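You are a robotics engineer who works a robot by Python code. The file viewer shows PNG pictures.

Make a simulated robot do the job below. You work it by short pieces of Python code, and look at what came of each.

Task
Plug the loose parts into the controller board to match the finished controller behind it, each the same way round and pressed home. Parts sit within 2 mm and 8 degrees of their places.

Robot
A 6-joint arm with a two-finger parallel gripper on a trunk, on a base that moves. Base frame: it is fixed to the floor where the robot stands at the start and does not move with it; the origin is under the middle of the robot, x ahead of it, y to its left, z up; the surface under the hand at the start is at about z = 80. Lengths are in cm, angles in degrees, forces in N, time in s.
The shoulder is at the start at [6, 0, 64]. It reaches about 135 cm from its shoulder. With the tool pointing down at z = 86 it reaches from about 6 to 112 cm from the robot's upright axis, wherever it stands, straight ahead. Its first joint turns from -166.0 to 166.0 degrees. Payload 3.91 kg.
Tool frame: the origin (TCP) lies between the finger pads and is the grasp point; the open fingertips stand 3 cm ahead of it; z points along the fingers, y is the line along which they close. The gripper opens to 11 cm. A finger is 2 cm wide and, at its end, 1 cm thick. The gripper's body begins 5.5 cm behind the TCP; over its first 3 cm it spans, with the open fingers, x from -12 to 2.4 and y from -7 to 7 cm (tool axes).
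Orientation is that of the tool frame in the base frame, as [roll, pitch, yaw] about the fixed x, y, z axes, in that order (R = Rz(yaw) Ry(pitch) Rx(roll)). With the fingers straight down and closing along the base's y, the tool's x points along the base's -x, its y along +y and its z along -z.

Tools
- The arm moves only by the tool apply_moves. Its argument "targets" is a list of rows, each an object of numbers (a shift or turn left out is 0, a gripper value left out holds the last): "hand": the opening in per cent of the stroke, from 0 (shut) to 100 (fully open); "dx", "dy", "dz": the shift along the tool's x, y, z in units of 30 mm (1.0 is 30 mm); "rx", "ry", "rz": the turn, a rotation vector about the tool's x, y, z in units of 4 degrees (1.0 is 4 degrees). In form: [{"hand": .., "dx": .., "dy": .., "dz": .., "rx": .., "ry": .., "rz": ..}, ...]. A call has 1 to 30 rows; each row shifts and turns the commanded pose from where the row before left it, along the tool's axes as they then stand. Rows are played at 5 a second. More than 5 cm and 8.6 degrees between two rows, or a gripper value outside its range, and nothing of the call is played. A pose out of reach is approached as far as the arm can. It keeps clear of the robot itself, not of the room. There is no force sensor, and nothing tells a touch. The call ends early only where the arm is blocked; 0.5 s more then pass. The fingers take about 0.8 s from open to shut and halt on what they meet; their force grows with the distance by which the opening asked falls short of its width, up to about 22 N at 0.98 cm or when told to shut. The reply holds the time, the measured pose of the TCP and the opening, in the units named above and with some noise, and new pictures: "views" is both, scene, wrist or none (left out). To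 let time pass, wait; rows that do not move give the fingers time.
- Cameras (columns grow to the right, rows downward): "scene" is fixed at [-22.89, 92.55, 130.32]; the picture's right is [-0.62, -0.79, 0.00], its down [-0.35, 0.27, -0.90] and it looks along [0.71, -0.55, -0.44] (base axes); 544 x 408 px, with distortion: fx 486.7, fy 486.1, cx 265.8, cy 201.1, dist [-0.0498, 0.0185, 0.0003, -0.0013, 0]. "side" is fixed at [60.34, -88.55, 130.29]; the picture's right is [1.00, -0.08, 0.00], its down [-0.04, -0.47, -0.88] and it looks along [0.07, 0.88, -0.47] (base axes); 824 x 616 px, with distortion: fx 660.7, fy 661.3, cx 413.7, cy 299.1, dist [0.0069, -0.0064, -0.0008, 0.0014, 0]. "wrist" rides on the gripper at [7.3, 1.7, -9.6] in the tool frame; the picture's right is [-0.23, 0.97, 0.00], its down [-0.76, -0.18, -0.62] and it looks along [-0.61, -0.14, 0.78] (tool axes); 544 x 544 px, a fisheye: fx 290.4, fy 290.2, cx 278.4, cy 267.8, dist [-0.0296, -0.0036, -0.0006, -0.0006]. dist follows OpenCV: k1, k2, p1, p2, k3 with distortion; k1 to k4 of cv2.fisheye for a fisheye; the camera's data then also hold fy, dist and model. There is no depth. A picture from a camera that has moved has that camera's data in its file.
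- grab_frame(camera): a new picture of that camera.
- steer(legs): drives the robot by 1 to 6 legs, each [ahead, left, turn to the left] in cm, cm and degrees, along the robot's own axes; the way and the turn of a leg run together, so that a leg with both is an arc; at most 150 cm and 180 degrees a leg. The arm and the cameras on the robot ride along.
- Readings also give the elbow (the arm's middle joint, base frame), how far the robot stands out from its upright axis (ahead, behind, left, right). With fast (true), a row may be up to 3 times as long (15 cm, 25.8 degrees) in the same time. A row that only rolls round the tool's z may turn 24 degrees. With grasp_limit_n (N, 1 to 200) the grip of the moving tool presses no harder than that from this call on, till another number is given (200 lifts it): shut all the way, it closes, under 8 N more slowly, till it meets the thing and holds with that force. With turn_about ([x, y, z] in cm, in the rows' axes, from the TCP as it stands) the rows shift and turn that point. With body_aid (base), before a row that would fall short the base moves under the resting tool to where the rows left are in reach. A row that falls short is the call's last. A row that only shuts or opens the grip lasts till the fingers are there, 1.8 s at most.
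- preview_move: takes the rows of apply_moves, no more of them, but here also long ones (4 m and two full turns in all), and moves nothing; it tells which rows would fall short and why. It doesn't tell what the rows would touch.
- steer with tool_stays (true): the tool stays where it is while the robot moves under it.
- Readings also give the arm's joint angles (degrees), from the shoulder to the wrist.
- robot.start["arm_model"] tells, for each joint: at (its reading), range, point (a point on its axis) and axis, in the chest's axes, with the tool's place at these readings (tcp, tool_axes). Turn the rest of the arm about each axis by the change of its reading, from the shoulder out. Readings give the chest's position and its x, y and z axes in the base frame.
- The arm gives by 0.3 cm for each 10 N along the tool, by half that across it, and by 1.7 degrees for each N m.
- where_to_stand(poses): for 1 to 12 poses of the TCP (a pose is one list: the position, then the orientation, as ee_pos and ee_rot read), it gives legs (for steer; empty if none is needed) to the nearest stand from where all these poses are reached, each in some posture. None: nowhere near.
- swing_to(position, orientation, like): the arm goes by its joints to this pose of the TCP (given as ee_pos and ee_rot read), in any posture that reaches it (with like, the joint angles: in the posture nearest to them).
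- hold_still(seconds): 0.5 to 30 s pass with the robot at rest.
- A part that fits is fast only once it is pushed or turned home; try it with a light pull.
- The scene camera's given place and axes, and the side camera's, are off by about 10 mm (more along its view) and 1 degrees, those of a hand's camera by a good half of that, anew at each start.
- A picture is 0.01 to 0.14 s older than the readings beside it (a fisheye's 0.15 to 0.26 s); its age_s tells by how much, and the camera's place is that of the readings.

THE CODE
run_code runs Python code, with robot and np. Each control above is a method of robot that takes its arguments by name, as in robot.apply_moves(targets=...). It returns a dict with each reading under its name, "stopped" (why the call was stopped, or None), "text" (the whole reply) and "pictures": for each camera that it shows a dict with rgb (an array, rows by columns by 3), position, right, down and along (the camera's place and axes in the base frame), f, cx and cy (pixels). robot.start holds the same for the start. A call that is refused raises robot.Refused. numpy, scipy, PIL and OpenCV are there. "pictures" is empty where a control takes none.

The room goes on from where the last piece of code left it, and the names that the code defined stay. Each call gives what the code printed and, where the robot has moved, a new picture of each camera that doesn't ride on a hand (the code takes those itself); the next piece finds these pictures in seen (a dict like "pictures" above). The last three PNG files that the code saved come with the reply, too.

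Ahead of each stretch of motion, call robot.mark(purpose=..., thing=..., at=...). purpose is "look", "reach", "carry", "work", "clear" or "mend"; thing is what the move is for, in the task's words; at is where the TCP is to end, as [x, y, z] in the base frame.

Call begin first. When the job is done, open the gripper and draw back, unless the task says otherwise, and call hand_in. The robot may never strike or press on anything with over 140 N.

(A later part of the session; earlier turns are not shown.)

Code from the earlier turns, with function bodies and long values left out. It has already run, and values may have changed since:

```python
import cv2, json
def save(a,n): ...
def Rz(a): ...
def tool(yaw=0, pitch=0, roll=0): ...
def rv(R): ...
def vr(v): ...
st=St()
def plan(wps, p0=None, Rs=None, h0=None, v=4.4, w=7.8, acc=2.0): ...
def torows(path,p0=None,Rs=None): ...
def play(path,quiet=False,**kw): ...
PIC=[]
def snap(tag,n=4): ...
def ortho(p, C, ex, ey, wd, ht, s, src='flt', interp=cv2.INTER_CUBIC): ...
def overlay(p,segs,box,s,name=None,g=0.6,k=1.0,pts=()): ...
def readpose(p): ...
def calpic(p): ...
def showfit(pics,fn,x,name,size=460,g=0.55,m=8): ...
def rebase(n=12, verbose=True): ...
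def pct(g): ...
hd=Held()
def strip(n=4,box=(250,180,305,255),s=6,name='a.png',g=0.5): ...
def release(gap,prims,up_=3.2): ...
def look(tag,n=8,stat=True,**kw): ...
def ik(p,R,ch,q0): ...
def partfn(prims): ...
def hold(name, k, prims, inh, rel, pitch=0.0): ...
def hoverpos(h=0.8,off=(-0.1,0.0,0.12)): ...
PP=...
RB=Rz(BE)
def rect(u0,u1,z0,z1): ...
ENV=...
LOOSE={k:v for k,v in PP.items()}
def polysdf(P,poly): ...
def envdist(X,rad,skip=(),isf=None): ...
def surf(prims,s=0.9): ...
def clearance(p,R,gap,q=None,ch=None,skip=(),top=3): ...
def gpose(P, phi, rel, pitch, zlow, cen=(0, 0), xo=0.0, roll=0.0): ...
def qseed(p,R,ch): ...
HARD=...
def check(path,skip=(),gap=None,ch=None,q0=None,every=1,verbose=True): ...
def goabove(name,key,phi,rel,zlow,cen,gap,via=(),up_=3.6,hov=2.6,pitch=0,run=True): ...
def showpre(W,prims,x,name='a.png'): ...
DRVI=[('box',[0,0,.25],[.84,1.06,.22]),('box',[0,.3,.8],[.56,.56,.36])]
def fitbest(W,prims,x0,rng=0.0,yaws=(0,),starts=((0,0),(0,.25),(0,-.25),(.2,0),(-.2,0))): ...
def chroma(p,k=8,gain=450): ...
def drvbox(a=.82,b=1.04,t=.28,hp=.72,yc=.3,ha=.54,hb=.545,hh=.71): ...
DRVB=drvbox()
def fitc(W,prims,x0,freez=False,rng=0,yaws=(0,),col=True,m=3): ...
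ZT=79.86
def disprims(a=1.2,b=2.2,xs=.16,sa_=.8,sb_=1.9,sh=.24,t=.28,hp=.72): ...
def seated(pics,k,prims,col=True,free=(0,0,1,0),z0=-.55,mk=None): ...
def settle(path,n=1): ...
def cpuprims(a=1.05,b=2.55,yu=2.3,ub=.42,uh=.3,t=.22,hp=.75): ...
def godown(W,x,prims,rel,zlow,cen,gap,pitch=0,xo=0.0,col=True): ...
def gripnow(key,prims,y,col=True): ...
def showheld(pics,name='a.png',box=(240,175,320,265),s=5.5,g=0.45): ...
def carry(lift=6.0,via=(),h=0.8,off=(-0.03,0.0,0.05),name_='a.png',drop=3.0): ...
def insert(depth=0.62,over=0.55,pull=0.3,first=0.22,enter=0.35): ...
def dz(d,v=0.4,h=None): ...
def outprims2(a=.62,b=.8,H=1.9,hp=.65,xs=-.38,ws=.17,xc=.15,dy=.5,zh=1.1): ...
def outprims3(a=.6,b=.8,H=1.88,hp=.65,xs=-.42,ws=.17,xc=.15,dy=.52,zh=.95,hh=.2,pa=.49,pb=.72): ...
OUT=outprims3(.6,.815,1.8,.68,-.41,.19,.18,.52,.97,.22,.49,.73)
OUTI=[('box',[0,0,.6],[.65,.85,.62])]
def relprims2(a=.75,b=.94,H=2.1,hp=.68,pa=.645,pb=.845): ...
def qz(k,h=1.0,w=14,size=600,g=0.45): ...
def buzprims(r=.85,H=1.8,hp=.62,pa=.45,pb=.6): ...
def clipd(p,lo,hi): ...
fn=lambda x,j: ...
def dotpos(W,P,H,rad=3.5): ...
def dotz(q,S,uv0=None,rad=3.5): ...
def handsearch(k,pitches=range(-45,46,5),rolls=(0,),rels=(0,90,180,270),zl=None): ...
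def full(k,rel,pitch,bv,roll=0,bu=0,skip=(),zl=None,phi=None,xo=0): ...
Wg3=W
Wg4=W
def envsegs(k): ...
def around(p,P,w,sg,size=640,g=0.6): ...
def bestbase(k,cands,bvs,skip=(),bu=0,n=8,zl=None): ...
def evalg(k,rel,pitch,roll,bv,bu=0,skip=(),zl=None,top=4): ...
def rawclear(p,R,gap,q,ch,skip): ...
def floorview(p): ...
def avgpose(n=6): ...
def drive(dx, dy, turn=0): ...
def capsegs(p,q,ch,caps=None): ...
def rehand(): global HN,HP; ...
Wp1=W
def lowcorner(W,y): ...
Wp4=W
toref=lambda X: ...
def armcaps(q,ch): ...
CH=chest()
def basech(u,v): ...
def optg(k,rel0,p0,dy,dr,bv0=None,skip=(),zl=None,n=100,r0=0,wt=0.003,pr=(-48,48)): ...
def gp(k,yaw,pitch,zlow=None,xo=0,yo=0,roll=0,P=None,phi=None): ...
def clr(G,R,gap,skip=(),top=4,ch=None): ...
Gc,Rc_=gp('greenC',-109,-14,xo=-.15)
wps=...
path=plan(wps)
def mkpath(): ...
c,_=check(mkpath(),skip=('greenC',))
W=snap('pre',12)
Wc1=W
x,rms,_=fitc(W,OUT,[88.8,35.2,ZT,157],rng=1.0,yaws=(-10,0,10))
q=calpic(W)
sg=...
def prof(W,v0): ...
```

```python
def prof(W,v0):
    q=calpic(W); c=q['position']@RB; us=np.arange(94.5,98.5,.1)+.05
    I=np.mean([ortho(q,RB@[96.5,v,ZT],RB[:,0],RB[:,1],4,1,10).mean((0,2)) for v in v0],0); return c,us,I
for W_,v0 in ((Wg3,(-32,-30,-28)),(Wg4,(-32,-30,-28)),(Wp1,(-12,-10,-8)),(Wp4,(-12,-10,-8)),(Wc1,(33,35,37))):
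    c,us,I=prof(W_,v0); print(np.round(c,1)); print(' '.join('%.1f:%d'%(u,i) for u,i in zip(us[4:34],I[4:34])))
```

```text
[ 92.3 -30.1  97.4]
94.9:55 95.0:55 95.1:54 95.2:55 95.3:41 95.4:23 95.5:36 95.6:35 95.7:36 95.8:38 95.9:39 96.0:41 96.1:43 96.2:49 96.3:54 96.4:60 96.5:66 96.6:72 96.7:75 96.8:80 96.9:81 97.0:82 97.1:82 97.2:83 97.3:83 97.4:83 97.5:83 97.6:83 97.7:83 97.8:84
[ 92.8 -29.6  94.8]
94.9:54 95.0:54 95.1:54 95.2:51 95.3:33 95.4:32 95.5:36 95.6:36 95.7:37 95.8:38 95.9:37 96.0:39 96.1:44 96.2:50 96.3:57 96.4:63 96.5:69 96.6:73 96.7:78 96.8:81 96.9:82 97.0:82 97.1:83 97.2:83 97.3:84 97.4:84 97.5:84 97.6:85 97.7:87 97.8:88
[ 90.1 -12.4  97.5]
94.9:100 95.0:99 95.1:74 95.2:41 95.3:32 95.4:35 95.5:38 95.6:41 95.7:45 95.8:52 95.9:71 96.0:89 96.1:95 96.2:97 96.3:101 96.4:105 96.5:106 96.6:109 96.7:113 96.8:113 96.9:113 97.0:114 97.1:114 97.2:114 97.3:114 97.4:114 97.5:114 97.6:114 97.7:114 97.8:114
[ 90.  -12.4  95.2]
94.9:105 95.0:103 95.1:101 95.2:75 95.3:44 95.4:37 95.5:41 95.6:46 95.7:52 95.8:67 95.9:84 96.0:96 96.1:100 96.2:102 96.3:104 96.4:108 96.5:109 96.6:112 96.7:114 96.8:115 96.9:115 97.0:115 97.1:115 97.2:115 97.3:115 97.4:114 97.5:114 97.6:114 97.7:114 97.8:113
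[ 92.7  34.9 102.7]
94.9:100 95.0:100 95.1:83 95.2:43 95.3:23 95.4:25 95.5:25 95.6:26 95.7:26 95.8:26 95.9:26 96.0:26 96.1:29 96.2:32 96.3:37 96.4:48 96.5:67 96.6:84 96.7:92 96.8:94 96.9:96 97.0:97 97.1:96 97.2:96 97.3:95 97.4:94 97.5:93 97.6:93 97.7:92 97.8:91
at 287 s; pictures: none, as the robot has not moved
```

```python
ENV['wall']=([(97.2,0),(120,0),(120,200),(97.2,200)],-200,200)
HARD['greenC']=(x[:2].copy(),x[3],0.85,(0,0),2.4); xg=x.copy()
for yaw in (-112.7,-110):
  for pitch in (-13,-16,-18):
    for yo in (0,0.2):
        G,R=gp('greenC',yaw,pitch,xo=-.2,yo=yo); print(yaw,pitch,yo,clr(G,R,2.4,('greenC',))[0],clr(G+[0,0,3],R,2.4,('greenC',))[0][:2])
```

```text
-112.7 -13 0 [(0.9, 'camera', 'wall'), (1.2, 'body', 'stand'), (2.7, 'fore', 'sign'), (3.6, 'finger', 'standbase')] [(0.9, 'camera', 'wall'), (1.2, 'rail', 'stand')]
-112.7 -13 0.2 [(0.7, 'camera', 'wall'), (1.4, 'body', 'stand'), (2.7, 'fore', 'sign'), (3.6, 'brown', 'redknob')] [(0.7, 'camera', 'wall'), (1.4, 'rail', 'stand')]
-112.7 -16 0 [(1.2, 'camera', 'wall'), (1.2, 'rail', 'stand'), (1.7, 'fore', 'sign'), (3.1, 'brown', 'redknob')] [(1.2, 'camera', 'wall'), (1.2, 'rail', 'stand')]
-112.7 -16 0.2 [(1.0, 'camera', 'wall'), (1.4, 'rail', 'stand'), (1.7, 'fore', 'sign'), (3.0, 'brown', 'redknob')] [(1.0, 'camera', 'wall'), (1.4, 'rail', 'stand')]
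-112.7 -18 0 [(1.1, 'fore', 'sign'), (1.2, 'rail', 'stand'), (1.4, 'camera', 'wall'), (2.6, 'brown', 'redknob')] [(0.9, 'fore', 'sign'), (1.2, 'rail', 'stand')]
-112.7 -18 0.2 [(1.1, 'fore', 'sign'), (1.2, 'camera', 'wall'), (1.4, 'rail', 'stand'), (2.6, 'brown', 'redknob')] [(0.9, 'fore', 'sign'), (1.2, 'camera', 'wall')]
-110 -13 0 [(1.1, 'camera', 'wall'), (1.3, 'body', 'stand'), (2.8, 'fore', 'sign'), (3.6, 'brown', 'redknob')] [(1.1, 'camera', 'wall'), (1.3, 'rail', 'stand')]
-110 -13 0.2 [(0.9, 'camera', 'wall'), (1.5, 'body', 'stand'), (2.8, 'fore', 'sign'), (3.6, 'brown', 'redknob')] [(0.9, 'camera', 'wall'), (1.5, 'rail', 'stand')]
-110 -16 0 [(1.3, 'body', 'stand'), (1.4, 'camera', 'wall'), (1.8, 'fore', 'sign'), (3.0, 'brown', 'redknob')] [(1.3, 'rail', 'stand'), (1.4, 'camera', 'wall')]
-110 -16 0.2 [(1.2, 'camera', 'wall'), (1.5, 'body', 'stand'), (1.8, 'fore', 'sign'), (2.9, 'brown', 'redknob')] [(1.2, 'camera', 'wall'), (1.5, 'rail', 'stand')]
-110 -18 0 [(1.1, 'fore', 'sign'), (1.3, 'body', 'stand'), (1.5, 'rail', 'wall'), (2.5, 'brown', 'redknob')] [(0.9, 'fore', 'sign'), (1.3, 'body', 'stand')]
-110 -18 0.2 [(1.2, 'fore', 'sign'), (1.4, 'rail', 'wall'), (1.5, 'body', 'stand'), (2.5, 'brown', 'redknob')] [(0.9, 'fore', 'sign'), (1.4, 'rail', 'wall')]
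at 287 s; pictures: none, as the robot has not moved
```

```python
def curoff(W):
    tp,tR=readpose(W); return tp-st.cp, rv(tR@st.cR.T)
op,orr=curoff(Wc1); print(op,orr)
G,R=gp('greenC',-112.2,-16,xo=-.2); Rcmd=vr(-0.7*orr)@R
path=plan([dict(p=G+[0,0.3,6]-0.6*op,R=Rcmd,v=1.2,r=.5),dict(p=G+[0,0,2.0]-0.6*op,v=1.1)],acc=1.5); c,_=check(path,skip=('greenC',)); assert c>0.9
play(settle(path)); W=snap('pre',12); Wc2=W
x,rms,_=fitc(W,OUT,xg,rng=0.4); print(x,rms); showpre(W,OUT,x); tp,tR=readpose(W); print(clr(tp,tR,2.5,('greenC',)))
```

```text
[ 0.014 -0.269  0.013] [0.216 0.428 0.087]
rows 8 clear [(1.1, 3, 'rail', 'stand'), (1.1, 7, 'body', 'stand'), (1.3, 3, 'camera', 'wall')] q end [30. 42.  0. 52. 16. 88. 81.] q6 min 88.0 
t 288.5 p [88.64 35.17 85.76] err [-0.064 -0.254 -0.102] rot err [0.316 0.44  0.216] gap 2.49 q [30.0, 42.2, 0.0, 51.3, 15.8, 88.9, 80.8]
[ 88.885  35.803  79.86  156.633] 10.485442553788701
([(1.2, 'rail', 'stand'), (1.3, 'camera', 'wall'), (1.4, 'fore', 'sign'), (3.9, 'finger', 'standbase')], array([30., 43.,  0., 51., 16., 89., 81.]), np.float64(0.0))
at 289 s; pictures: scene, side, a.png
```

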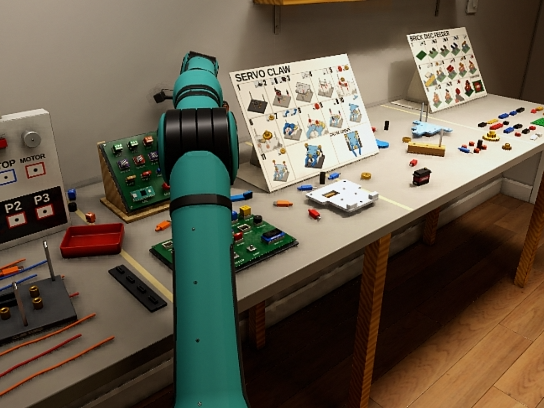

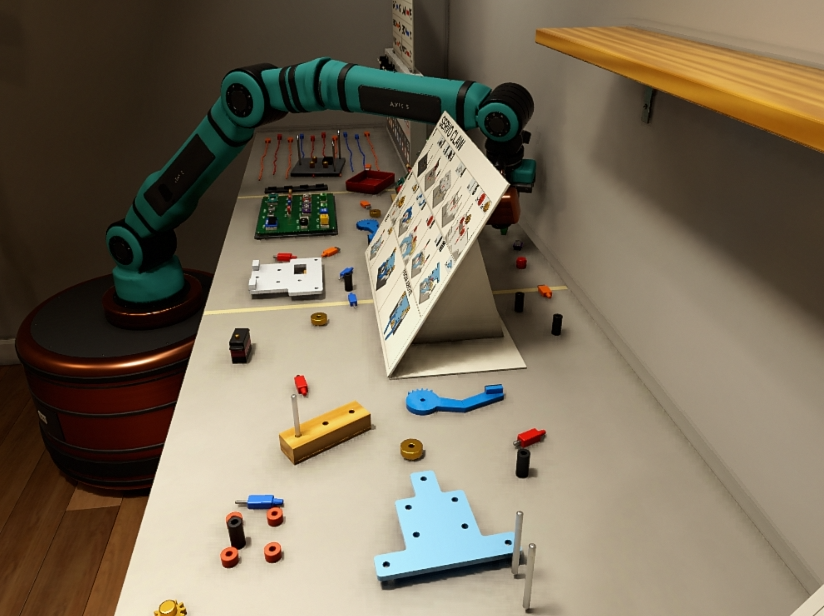

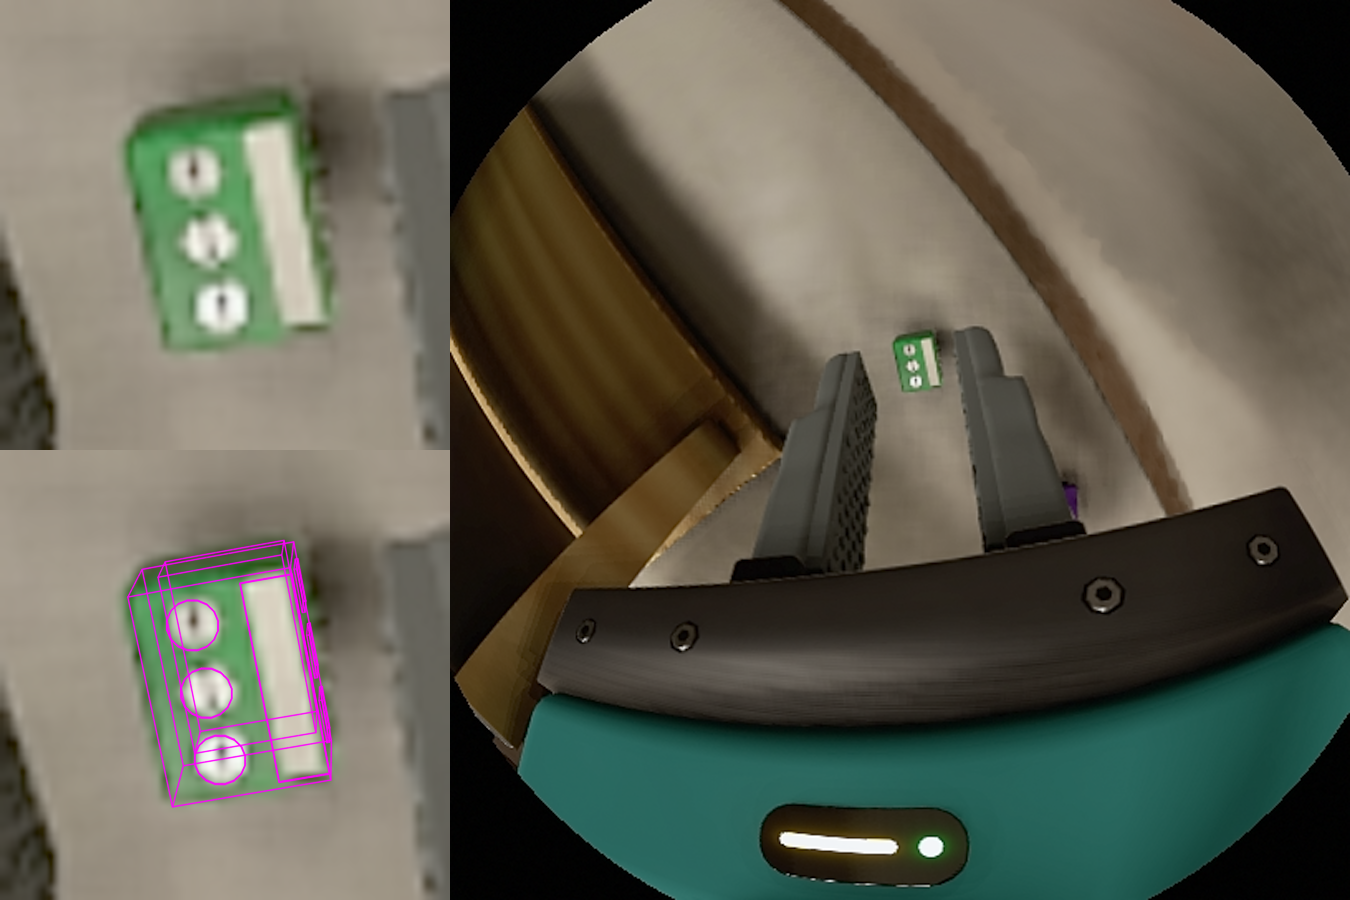

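```python
rebase(4)
W,y,inh=godown(Wc2,x+[0,0,0,0.3],OUT,270,0.88,(0,0),2.4,pitch=-16,xo=-0.1); Wc3=W; print(lowcorner(W,y))
```

```text
rebase [-0.007 -0.208  0.062  0.276  0.344  0.032] rms 0.6837481366627117
at [ 88.938  35.876  79.86  156.764] 16.5 in tool [-0.386 -0.099  3.938] with free z [-0.335 -0.088  3.853] yaw err [-0.101 -0.093  0.136] read-cmd [ 0.094  0.009 -0.14 ]
[[-0.099  0.848  0.734]
 [-0.094 -1.075  1.283]]
at 290 s; pictures: scene, side, a.png
```

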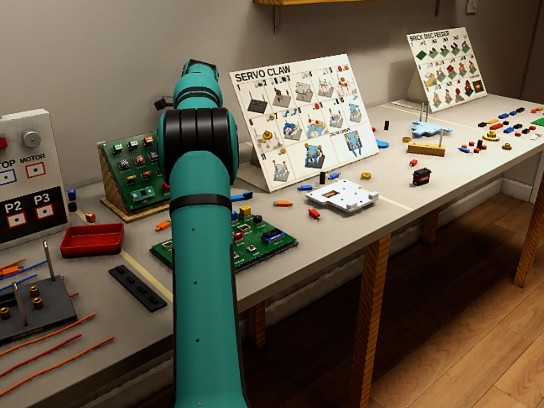

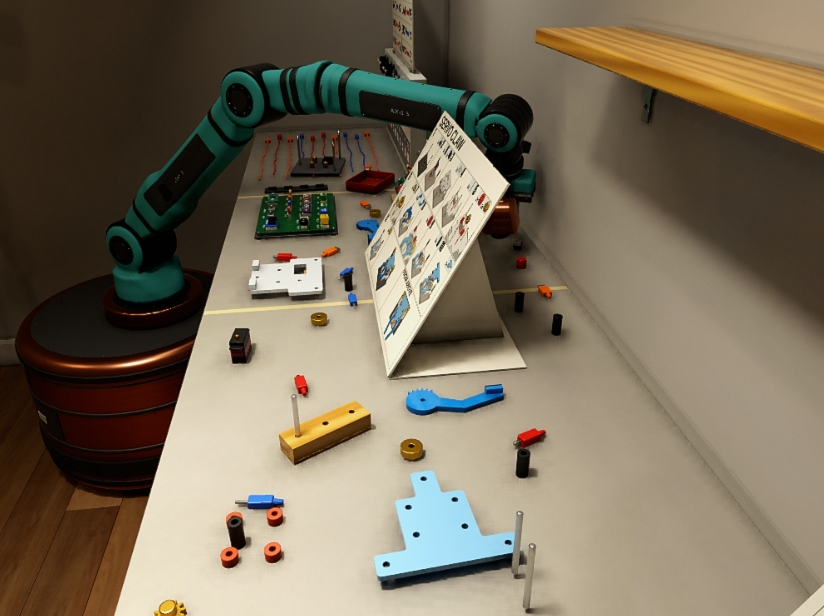

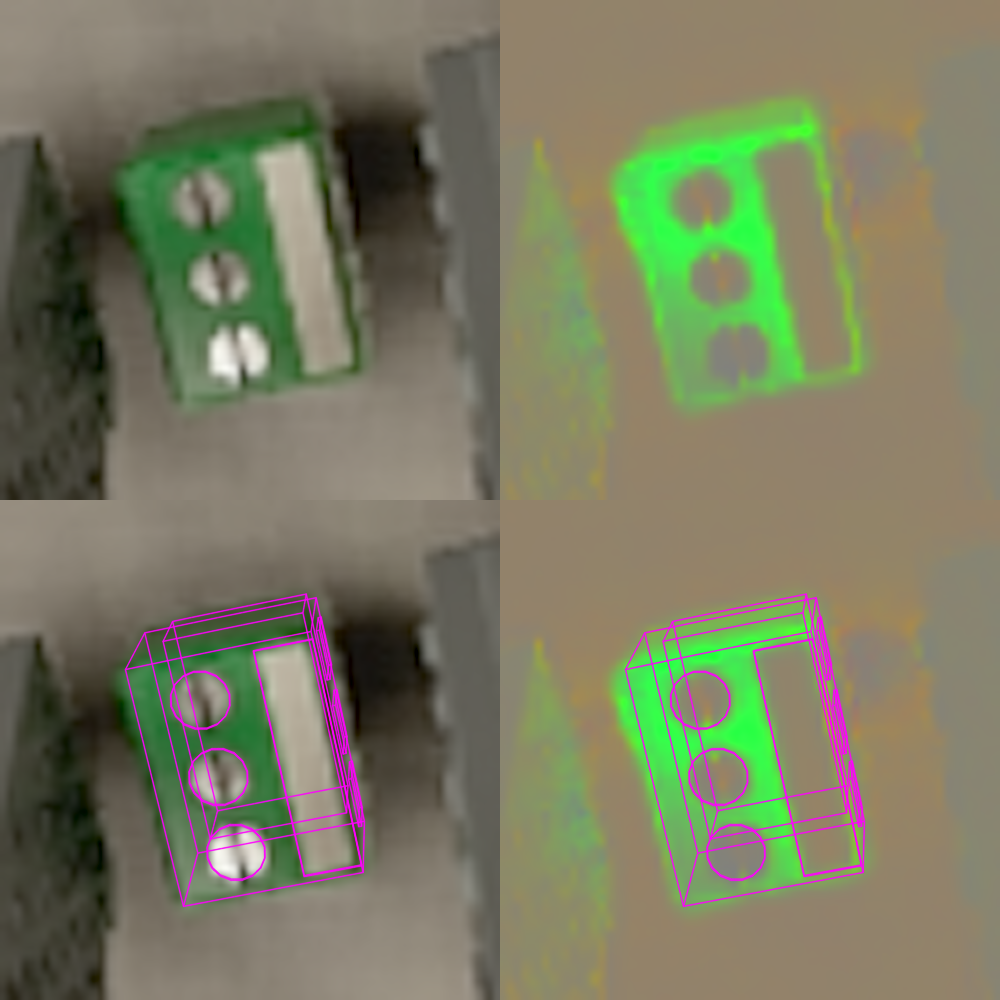

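```python
play(settle(plan([dict(p=st.cp+[-0.05,0,0.24],v=0.3)],acc=1)),quiet=True)
W=snap('at',10); y,rms,_=fitc(W,OUT,y,rng=0.25); tp,tR=readpose(W); lc=lowcorner(W,y); print(y,tR.T@(y[:3]-tp),tp-st.cp); print(lc); Wc4=W
if 0.83<lc[0,2]<1.12:
    inh2=gripnow('greenC',OUT,y); Wc5=PIC[-1]
    y2,rms,_=fitc(Wc5,OUT,y); save(np.hstack([showfit([calpic(Wc4)],partfn(OUT),y,None,size=500,m=12),showfit([calpic(Wc5)],partfn(OUT),y2,None,size=500,m=12)]),'a.png')
```

```text
[ 89.025  35.761  79.86  156.926] [-0.412 -0.032  4.193] [ 0.156 -0.123 -0.128]
[[-0.031  0.893  0.985]
 [-0.03  -1.03   1.535]]
t 290.9 p [88.76 34.96 84.01] err [ 0.161 -0.218 -0.123] rot err [-0.092  0.039 -0.133] gap 1.19 q [30.1, 42.1, 0.0, 53.2, 15.8, 86.7, 81.1]
gripped [ 89.074  35.755  79.86  157.468] in tool [-0.388 -0.002  4.231] yaw 0.5419309818532838 [ 0.169 -0.152 -0.098]
at 291 s; pictures: scene, side, a.png
```

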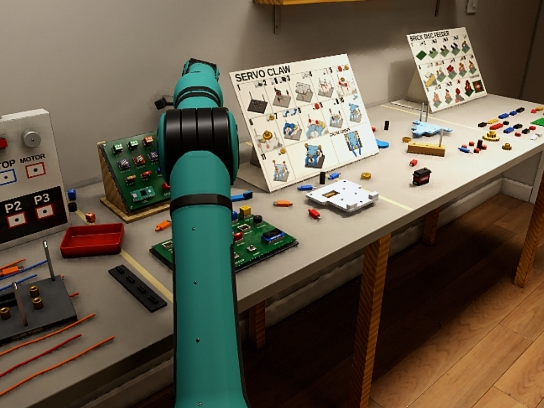

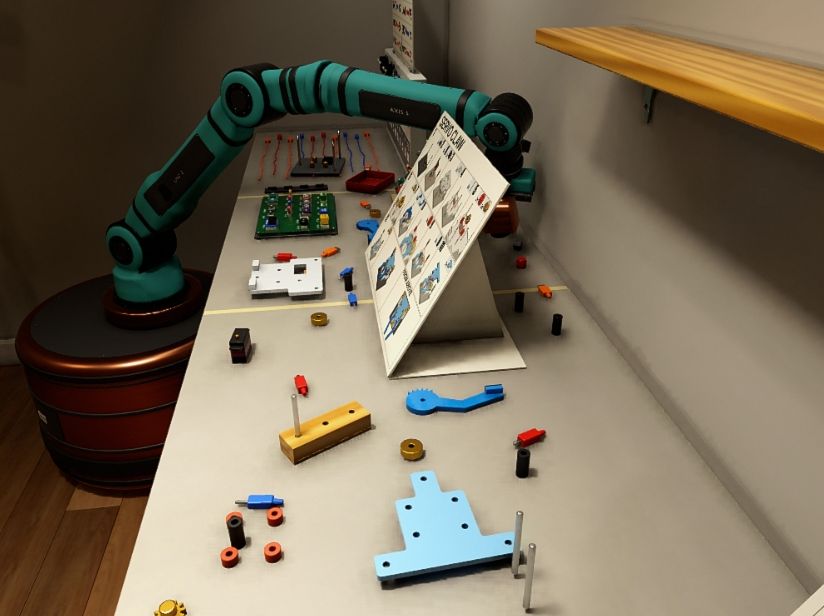

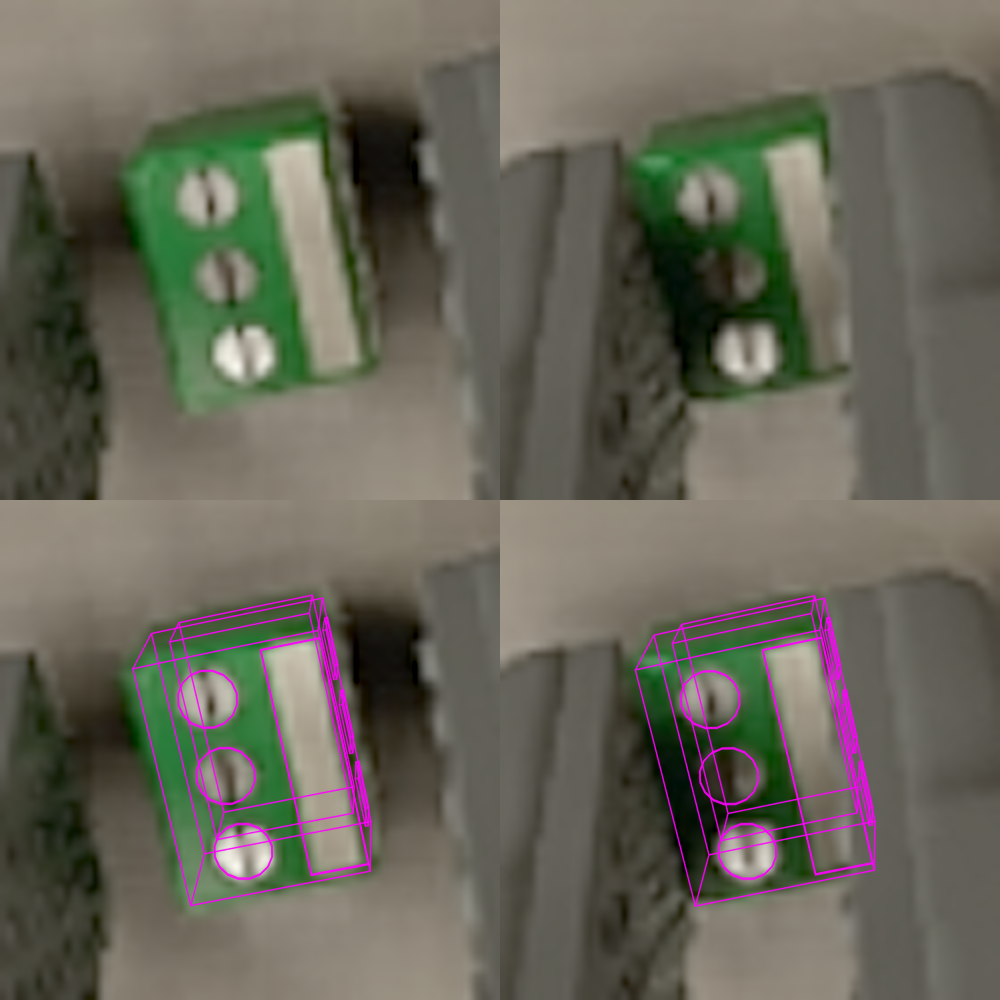

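```python
hold('green terminal block','OUT1',OUT,[-0.39,0,4.17],270,-16)
H=hoverpos(0.8,(0,0,0.0)); p0=st.cp.copy()
path=plan([dict(p=p0+[0,0,1.2],v=1.1,r=0),dict(p=p0+[-0.1,0.4,6.5],v=1.6,r=.3),dict(p=p0+[-0.7,1.8,9],v=2.5,r=.5),dict(p=[86.3,45,99],R=tool(-104,-16),r=.6,v=3.5),dict(p=[82,53.5,103.5],R=tool(-96,-16),r=.5),dict(p=[62,55,102],R=tool(-55,-16),r=.6),dict(p=[52,57,97],R=tool(25,-16),r=.6),dict(p=H+[0,0,3.5],R=hd.Rdes),dict(p=H,v=1.5)])
c,_=check(path,gap=1.2); assert c>0.9
robot.mark(purpose='carry',thing=hd.name,at=(H-[0,0,1.35]).tolist())
play(settle(path)); W=look('hover',rng=1.2); showheld([Wc4,Wc5,W],'a.png')
```

```text
rows 40 clear [(1.1, 2, 'rail', 'stand'), (1.2, 0, 'body', 'stand'), (1.3, 0, 'camera', 'wall'), (2.7, 7, 'rail', 'wall')] q end [  16.   -5.    0.  118.  -17.   63. -102.] q6 min 63.0 
t 299.8 p [51.78 59.82 86.64] err [ 0.102 -0.038 -0.004] rot err [-0.209  0.182 -0.205] gap 1.18 q [15.8, -4.8, 0.0, 117.7, -17.3, 62.7, -101.7]
locate hover socks 2 labels 7 coarse [-0.095 -0.105] rms 0.066 tool-read [ 0.041  0.106 -0.058] [ 0.057 -0.075  0.219]
   plug-socket (board axes) [0.152 0.081 0.648] rot [-0.101  0.092 -0.002] actual-cmd [ 0.154  0.096 -0.154]
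at 300 s; pictures: scene, side, a.png
```

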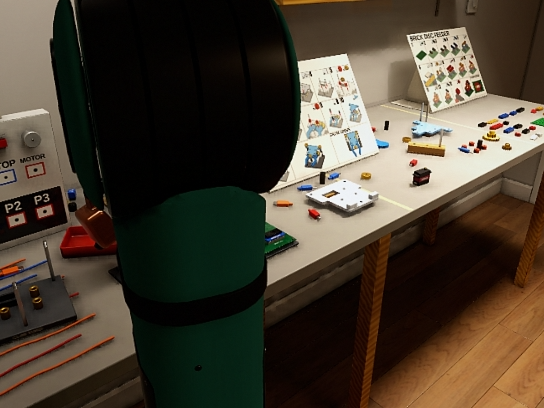

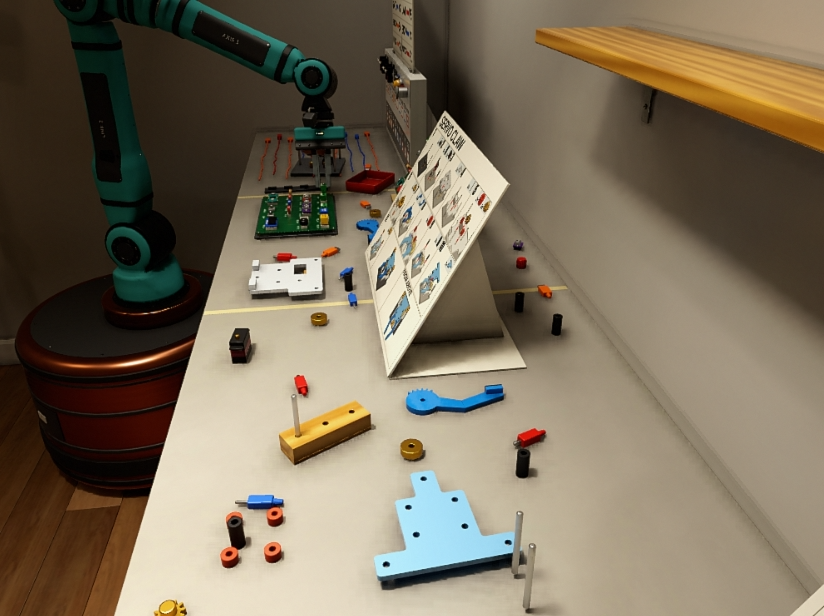

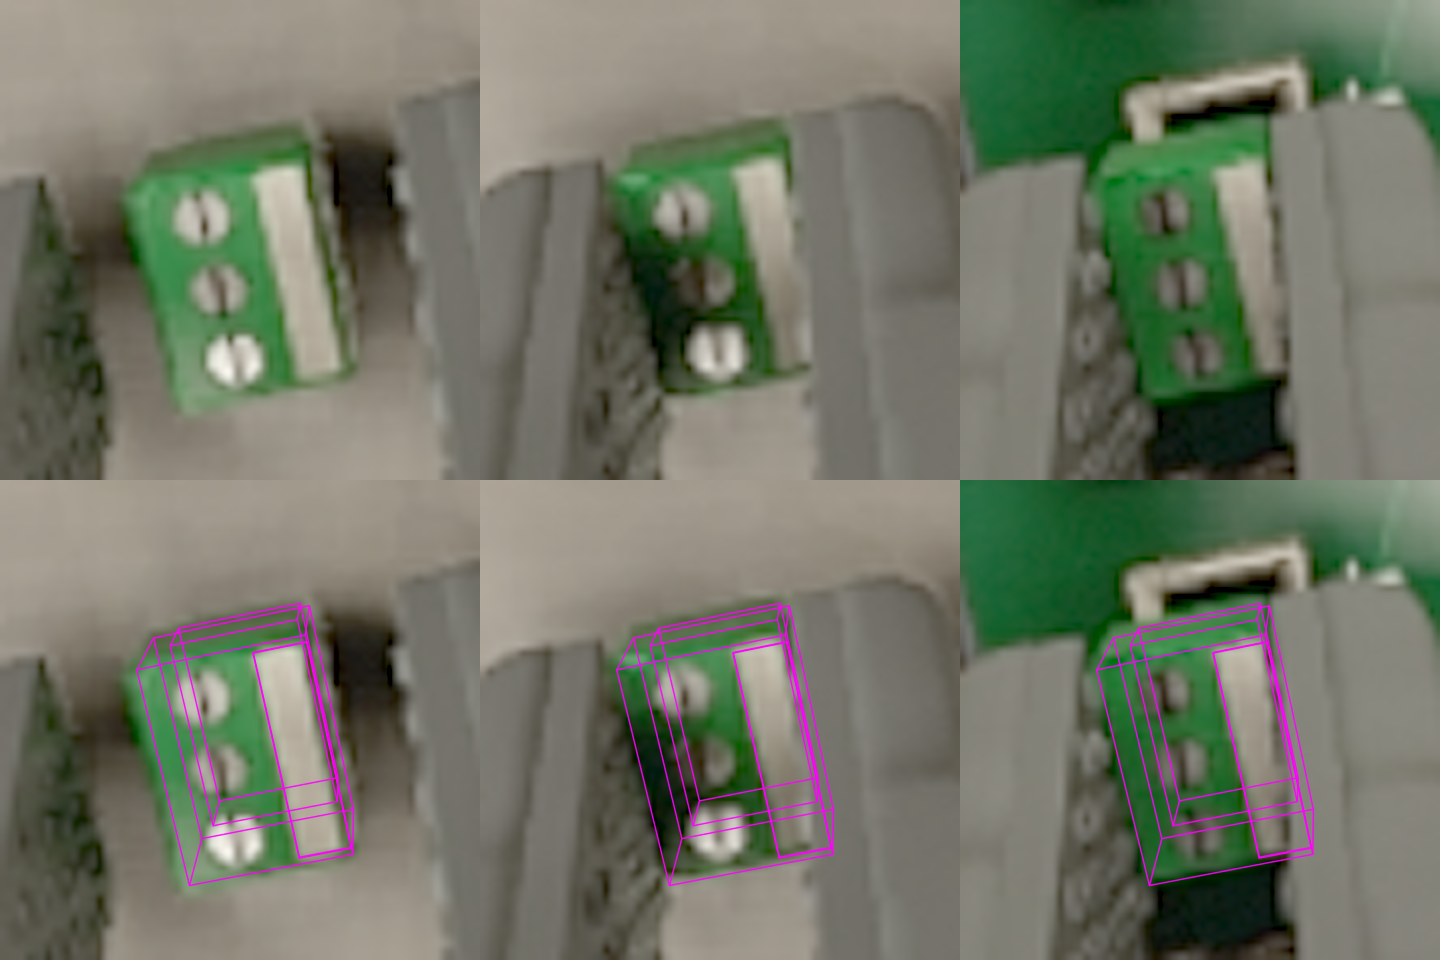

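```python
hd.plug[0]=-0.37
ok=insert(pull=0.28,over=0.55); print(ok)
strip(5,box=(245,190,315,265),s=4.6)
```

```text
plug-socket (board axes) [0.071 0.005 0.251] rot [-0.102  0.123 -0.037] actual-cmd [ 0.234  0.112 -0.123]
   plug-socket (board axes) [-0.048  0.    -0.381] rot [-0.205 -0.095  0.032] actual-cmd [ 0.155  0.115 -0.156]
   plug-socket (board axes) [-0.011  0.023 -0.542] rot [-0.648 -0.304  0.051] actual-cmd [0.176 0.171 0.498]
   plug-socket (board axes) [-0.009  0.015 -0.545] rot [-0.39  -0.187  0.054] actual-cmd [ 0.187  0.146 -0.402]
pressed to -0.542 force 21 N; after pull -0.545 pull 9 N
True
at 304 s; pictures: scene, side, a.png
```

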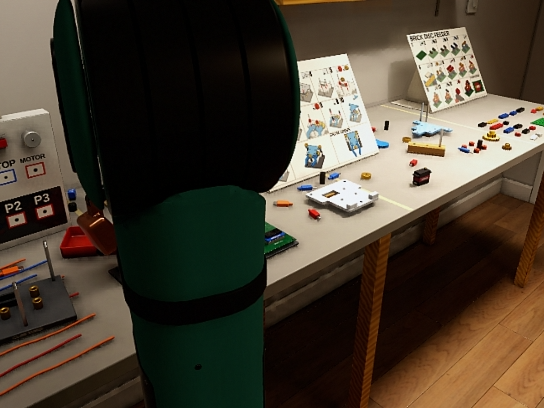

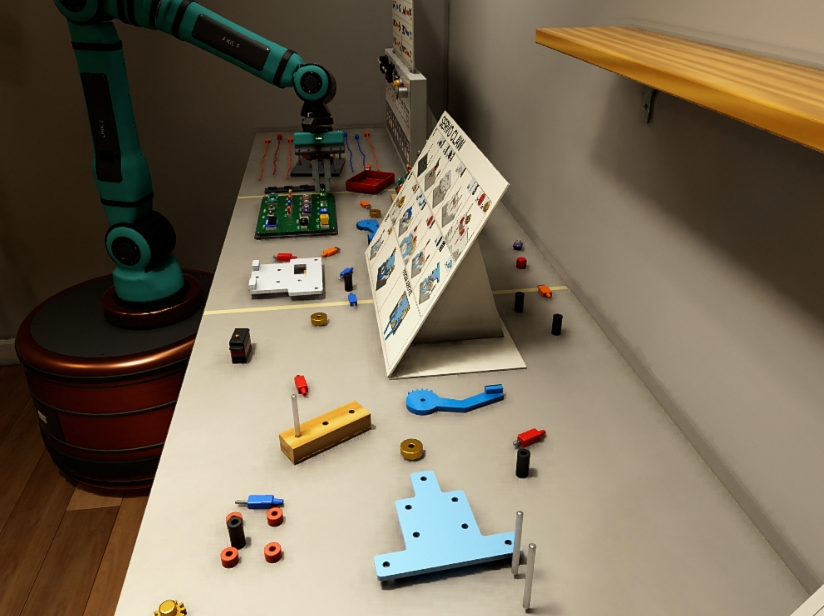

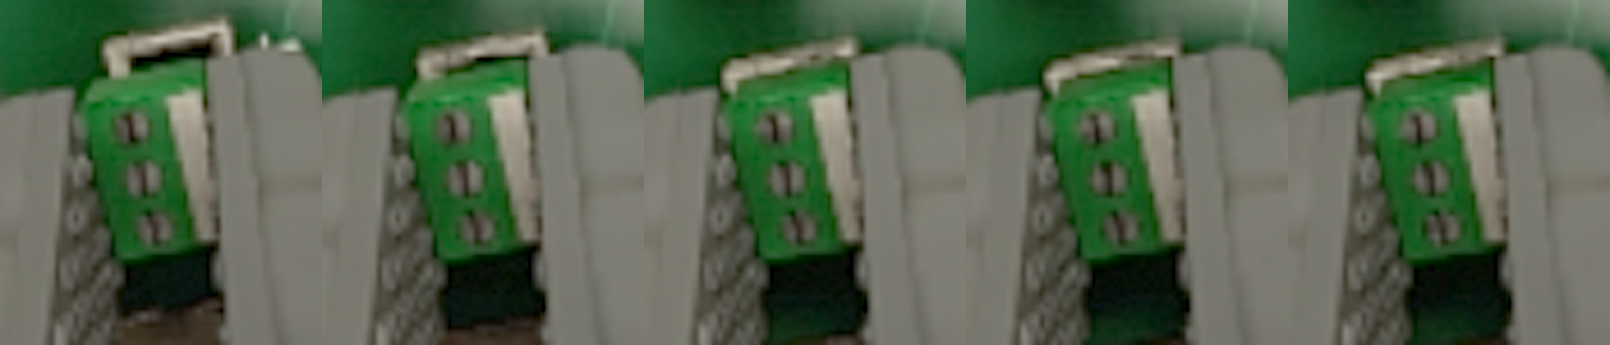

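```python
xs,rms,_=fitc(Wc1,DRVB,[90.15,28.3,ZT,157],rng=0.5,yaws=(0,)); print(xs,rms)
save(showfit([calpic(Wc1),calpic(Wc2)],partfn(DRVB),np.array([90.15,28.3,ZT,157]),None,size=400,m=10),'a.png')
HARD['purpleC']=(np.array([90.15,28.3]),157,1.12,(0,.3),2.0)
res=[]
for base in (-113,67):
  for dy in (0,8,16):
    for yo in (0,0.7,1.4):
        best=None
        for pitch in (-8,-4,0,4,8,12):
            s=-1 if base<0 else 1
            G,R=gp('purpleC',base+dy,pitch,yo=s*yo); c,q,e=clr(G,R,2.0+2*yo,('purpleC',),top=3)
            if best is None or c[0][0]>best[1][0][0]: best=(pitch,c,q)
        print(base+dy,yo,best)
for yaw in (157,162,167,172):
  for yo in (0,-0.6):
    best=max([(clr(*gp('purpleC',yaw,p,yo=yo),2+2*abs(yo),('purpleC',),top=3),p) for p in (-14,-17,-20,-23)],key=lambda r:r[0][0][0][0]); print(yaw,yo,best)
```

```text
[ 90.7    28.81   79.86  162.345] 0.7985234826832531
-113 0 (-4, [(-0.6, 'camera', 'wall'), (0.2, 'upper', 'table'), (0.4, 'fore', 'sign')], array([31., 50.,  0., 39.,  4., 92., 82.]))
-113 0.7 (-4, [(-0.0, 'camera', 'wall'), (0.3, 'fore', 'sign'), (1.0, 'upper', 'table')], array([31., 48.,  0., 42.,  4., 91., 82.]))
-113 1.4 (0, [(0.3, 'camera', 'wall'), (1.5, 'fore', 'sign'), (1.8, 'upper', 'table')], array([30., 47.,  0., 45., -0., 89., 82.]))
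-105 0 (-4, [(-0.0, 'upper', 'table'), (0.1, 'body', 'wall'), (0.5, 'fore', 'sign')], array([31., 50.,  0., 38.,  4., 93., 74.]))
-105 0.7 (0, [(0.5, 'body', 'wall'), (1.1, 'upper', 'table'), (1.5, 'fore', 'sign')], array([30., 48.,  0., 42., -0., 90., 74.]))
-105 1.4 (0, [(1.2, 'body', 'wall'), (1.4, 'fore', 'sign'), (1.7, 'upper', 'table')], array([30., 47.,  0., 44., -0., 89., 74.]))
-97 0 (0, [(0.0, 'body', 'wall'), (0.3, 'upper', 'table'), (1.4, 'upper', 'board')], array([30., 49.,  0., 40., -0., 91., 66.]))
-97 0.7 (0, [(0.7, 'body', 'wall'), (1.0, 'upper', 'table'), (1.5, 'fore', 'sign')], array([30., 48.,  0., 42., -0., 90., 66.]))
-97 1.4 (0, [(1.2, 'fore', 'sign'), (1.4, 'body', 'wall'), (1.7, 'upper', 'table')], array([30., 47.,  0., 44., -0., 89., 66.]))
67 0 (8, [(-1.3, 'brown', 'wall'), (-0.9, 'fore', 'sign'), (0.2, 'upper', 'table')], array([ 32.,  50.,   0.,  38.,   8.,  93., -99.]))
67 0.7 (4, [(-0.9, 'brown', 'wall'), (0.3, 'fore', 'sign'), (1.0, 'upper', 'table')], array([ 31.,  48.,   0.,  42.,   4.,  91., -98.]))
67 1.4 (4, [(-0.3, 'brown', 'wall'), (0.1, 'fore', 'sign'), (1.7, 'upper', 'table')], array([ 31.,  47.,   0.,  44.,   4.,  89., -99.]))
75 0 (4, [(-0.2, 'brown', 'wall'), (-0.0, 'upper', 'table'), (0.5, 'fore', 'sign')], array([  31.,   50.,    0.,   38.,    4.,   93., -106.]))
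75 0.7 (0, [(0.3, 'brown', 'wall'), (1.0, 'upper', 'table'), (1.5, 'fore', 'sign')], array([  30.,   48.,    0.,   42.,   -0.,   90., -106.]))
75 1.4 (0, [(0.9, 'brown', 'wall'), (1.4, 'fore', 'sign'), (1.7, 'upper', 'table')], array([  30.,   47.,    0.,   44.,   -0.,   89., -106.]))
83 0 (0, [(0.0, 'body', 'wall'), (0.3, 'upper', 'table'), (1.4, 'upper', 'board')], array([  30.,   49.,    0.,   40.,   -0.,   91., -114.]))
83 0.7 (0, [(0.7, 'body', 'wall'), (1.0, 'upper', 'table'), (1.5, 'fore', 'sign')], array([  30.,   48.,    0.,   42.,   -0.,   90., -114.]))
83 1.4 (-4, [(1.2, 'wrist', 'wall'), (2.2, 'upper', 'table'), (2.5, 'fore', 'sign')], array([  29.,   46.,    0.,   46.,   -4.,   86., -113.]))
157 0 (([(0.2, 'brown', 'stand'), (0.4, 'camera', 'wall'), (1.0, 'fore', 'sign')], array([ 30.,  41.,   0.,  56.,   2.,  69., 172.]), np.float64(0.0)), -14)
157 -0.6 (([(-0.3, 'brown', 'stand'), (0.2, 'camera', 'wall'), (1.1, 'brown', 'refparts')], array([ 30.,  40.,   0.,  56.,   2.,  69., 172.]), np.float64(0.0)), -14)
162 0 (([(0.4, 'fore', 'sign'), (0.8, 'brown', 'stand'), (2.0, 'brown', 'refparts')], array([ 31.,  37.,   0.,  64.,   6.,  57., 164.]), np.float64(0.01)), -23)
162 -0.6 (([(0.6, 'brown', 'stand'), (0.6, 'camera', 'wall'), (0.9, 'fore', 'sign')], array([ 30.,  39.,   0.,  59.,   4.,  65., 166.]), np.float64(0.0)), -17)
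167 0 (([(-0.0, 'camera', 'wall'), (0.1, 'fore', 'sign'), (2.5, 'brown', 'stand')], array([ 31.,  41.,   0.,  56.,   5.,  70., 160.]), np.float64(0.0)), -14)
167 -0.6 (([(0.3, 'fore', 'sign'), (0.5, 'camera', 'wall'), (1.8, 'brown', 'stand')], array([ 31.,  39.,   0.,  59.,   6.,  66., 160.]), np.float64(0.0)), -17)
172 0 (([(-0.3, 'fore', 'sign'), (-0.2, 'camera', 'wall'), (3.7, 'brown', 'stand')], array([ 31.,  41.,   0.,  55.,   6.,  71., 155.]), np.float64(0.0)), -14)
172 -0.6 (([(-0.2, 'fore', 'sign'), (0.4, 'camera', 'wall'), (3.0, 'brown', 'stand')], array([ 31.,  39.,   0.,  59.,   7.,  66., 154.]), np.float64(0.0)), -17)
at 304 s; pictures: a.png
```

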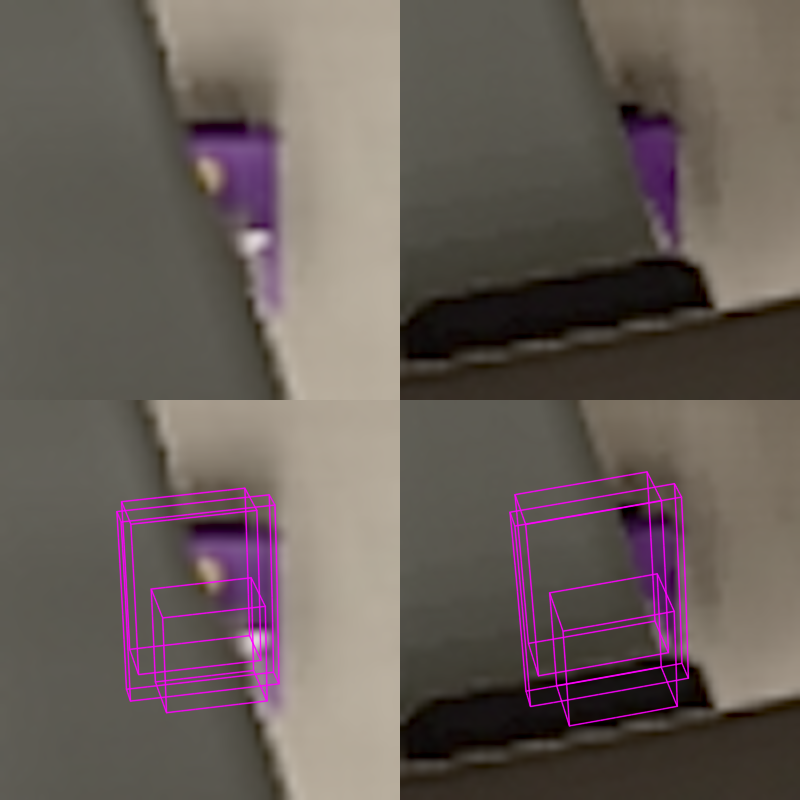

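```python
HARD['purpleC']=(np.array([90.05,27.9]),156,1.12,(0,.15),2.0); LOOSE['purpleC']=PP['purpleC']=(90.05,27.9)
for yaw,pitch,yo in ((83,-4,2),(83,-2,2),(80,-3,2),(80,-3,1.7),(78,-2,2),(83,0,1.8)):
    G,R=gp('purpleC',yaw,pitch,zlow=.5,yo=yo); print(yaw,pitch,yo,G,clr(G,R,2.6+2*yo,('purpleC',)),clr(G+[0,0,3.5],R,2.6+2*yo,('purpleC',))[:2])
Gc,Rc_=gp('purpleC',82,-3,zlow=.5,yo=2.0)
def mkpath():
    return plan([dict(p=st.cp+[0,0,3.6],v=2.0),dict(p=[62,55,100],R=tool(88,-10),r=.6),dict(p=[82,51.5,102],R=tool(85,-4),r=.5),dict(p=[86.8,42,96.5],R=Rc_,r=.5,v=3.5,h=pct(2.5)),dict(p=[88.2,33,91.3],h=pct(4),v=2.5,r=.5),dict(p=Gc+[0,0.3,4.2],h=pct(6.6),v=1.8)])
path=mkpath(); check(path,skip=('purpleC',)); print(robot.preview_move(targets=torows(path))['text'])
```

```text
83 -4 2 [88.029 28.214 83.422] ([(1.8, 'wrist', 'wall'), (2.1, 'fore', 'sign'), (2.6, 'upper', 'table'), (2.8, 'brown', 'stand')], array([  30.,   45.,    0.,   48.,   -4.,   85., -113.]), np.float64(0.0)) ([(1.8, 'wrist', 'wall'), (2.1, 'fore', 'sign'), (2.4, 'upper', 'table'), (2.8, 'brown', 'stand')], array([  30.,   45.,    0.,   44.,   -4.,   89., -113.]))
83 -2 2 [88.017 28.111 83.393] ([(1.5, 'fore', 'sign'), (1.9, 'wrist', 'wall'), (2.4, 'upper', 'table'), (2.8, 'brown', 'stand')], array([  30.,   46.,    0.,   47.,   -2.,   86., -114.]), np.float64(0.0)) ([(1.4, 'fore', 'sign'), (1.9, 'wrist', 'wall'), (2.2, 'upper', 'table'), (2.8, 'brown', 'stand')], array([  30.,   46.,    0.,   43.,   -2.,   90., -114.]))
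80 -3 2 [88.047 28.265 83.408] ([(1.8, 'body', 'wall'), (1.9, 'fore', 'sign'), (2.5, 'upper', 'table'), (3.3, 'brown', 'stand')], array([  30.,   45.,    0.,   48.,   -3.,   86., -110.]), np.float64(0.0)) ([(1.8, 'body', 'wall'), (1.8, 'fore', 'sign'), (2.3, 'upper', 'table'), (3.3, 'brown', 'stand')], array([  30.,   46.,    0.,   43.,   -3.,   90., -110.]))
80 -3 1.7 [88.342 28.213 83.408] ([(1.5, 'body', 'wall'), (2.0, 'fore', 'sign'), (2.2, 'upper', 'table'), (3.6, 'brown', 'stand')], array([  30.,   46.,    0.,   47.,   -3.,   86., -110.]), np.float64(0.0)) ([(1.5, 'body', 'wall'), (1.9, 'fore', 'sign'), (2.0, 'upper', 'table'), (3.6, 'brown', 'stand')], array([  30.,   46.,    0.,   42.,   -3.,   90., -110.]))
78 -2 2 [88.054 28.281 83.393] ([(1.6, 'fore', 'sign'), (1.8, 'body', 'wall'), (2.4, 'upper', 'table'), (3.4, 'finger', 'signfoot')], array([  30.,   46.,    0.,   47.,   -2.,   86., -108.]), np.float64(0.0)) ([(1.6, 'fore', 'sign'), (1.8, 'body', 'wall'), (2.2, 'upper', 'table'), (3.6, 'brown', 'stand')], array([  30.,   46.,    0.,   43.,   -2.,   90., -109.]))
83 0 1.8 [88.202 27.982 83.36 ] ([(1.0, 'fore', 'sign'), (1.8, 'body', 'wall'), (2.0, 'upper', 'table'), (2.9, 'brown', 'stand')], array([  30.,   46.,    0.,   46.,   -0.,   88., -114.]), np.float64(0.0)) ([(0.8, 'fore', 'sign'), (1.8, 'body', 'wall'), (1.8, 'upper', 'table'), (2.9, 'brown', 'stand')], array([  30.,   47.,    0.,   41.,   -0.,   92., -114.]))
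rows 23 clear [(1.6, 18, 'body', 'wall'), (1.8, 12, 'finger', 'stand'), (1.8, 22, 'wrist', 'wall'), (2.1, 18, 'rail', 'stand')] q end [  30.   46.    0.   43.   -3.   90. -112.] q6 min 62.0 
every row is in reach
at 304 s; pictures: scene, side
```

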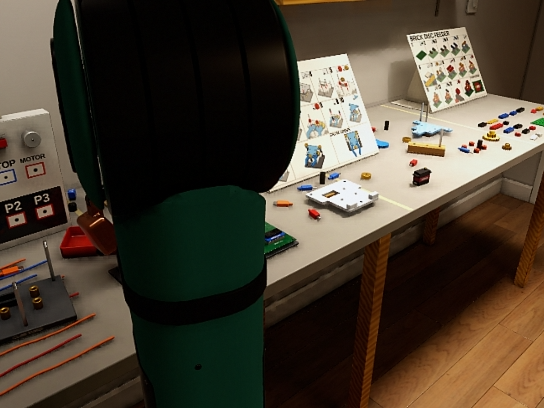

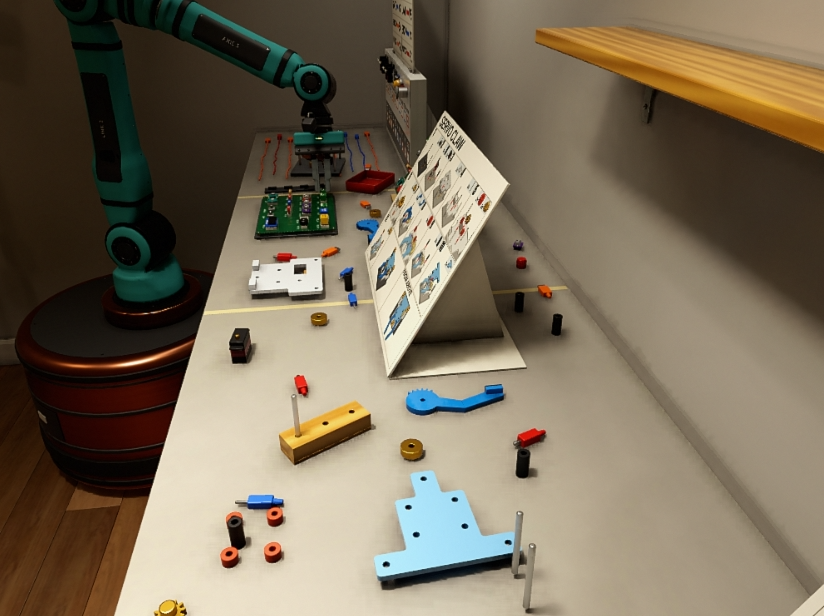

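```python
Gc,Rc_=gp('purpleC',80,-3,zlow=.5,yo=1.8)
def mkpath():
    return plan([dict(p=st.cp+[0,0,3.6],v=2.0),dict(p=[62,55,100.5],R=tool(88,-10),r=.6),dict(p=[83,51.5,103],R=tool(85,-4),r=.4),dict(p=[86.9,42,96.8],R=Rc_,r=.5,v=3.0,h=pct(2.5)),dict(p=[88.2,33,91.3],h=pct(4),v=2.3,r=.5),dict(p=Gc+[0,0.3,4.0],h=pct(6.3),v=1.7)])
c,_=check(mkpath(),skip=('purpleC',)); assert c>1.3
release(2.2,OUTI)
robot.mark(purpose='reach',thing='purple driver',at=Gc.tolist())
play(settle(mkpath())); W=snap('pre',12); Wd1=W
x,rms,_=fitc(W,DRVB,[90.05,27.9,ZT,156],rng=0.8,yaws=(-8,0,8)); print(x,rms); showpre(W,DRVB,x); tp,tR=readpose(W); print(clr(tp,tR,6.3,('purpleC',)))
```

```text
rows 25 clear [(1.5, 19, 'body', 'wall'), (2.0, 20, 'rail', 'stand'), (2.1, 14, 'finger', 'stand'), (2.1, 24, 'upper', 'table')] q end [  30.   46.    0.   43.   -3.   90. -110.] q6 min 62.0 
t 311.3 p [88.37 28.52 87.36] err [ 0.126 -0.01  -0.048] rot err [-0.099  0.017  0.2  ] gap 6.32 q [29.6, 45.5, 0.0, 42.7, -2.9, 90.4, -110.3]
[ 90.042  27.949  79.86  157.012] 16.071419486208004
([(1.4, 'body', 'wall'), (2.0, 'upper', 'table'), (2.3, 'fore', 'sign'), (3.6, 'brown', 'stand')], array([  30.,   46.,    0.,   42.,   -3.,   90., -110.]), np.float64(0.0))
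at 311 s; pictures: scene, side, a.png
```

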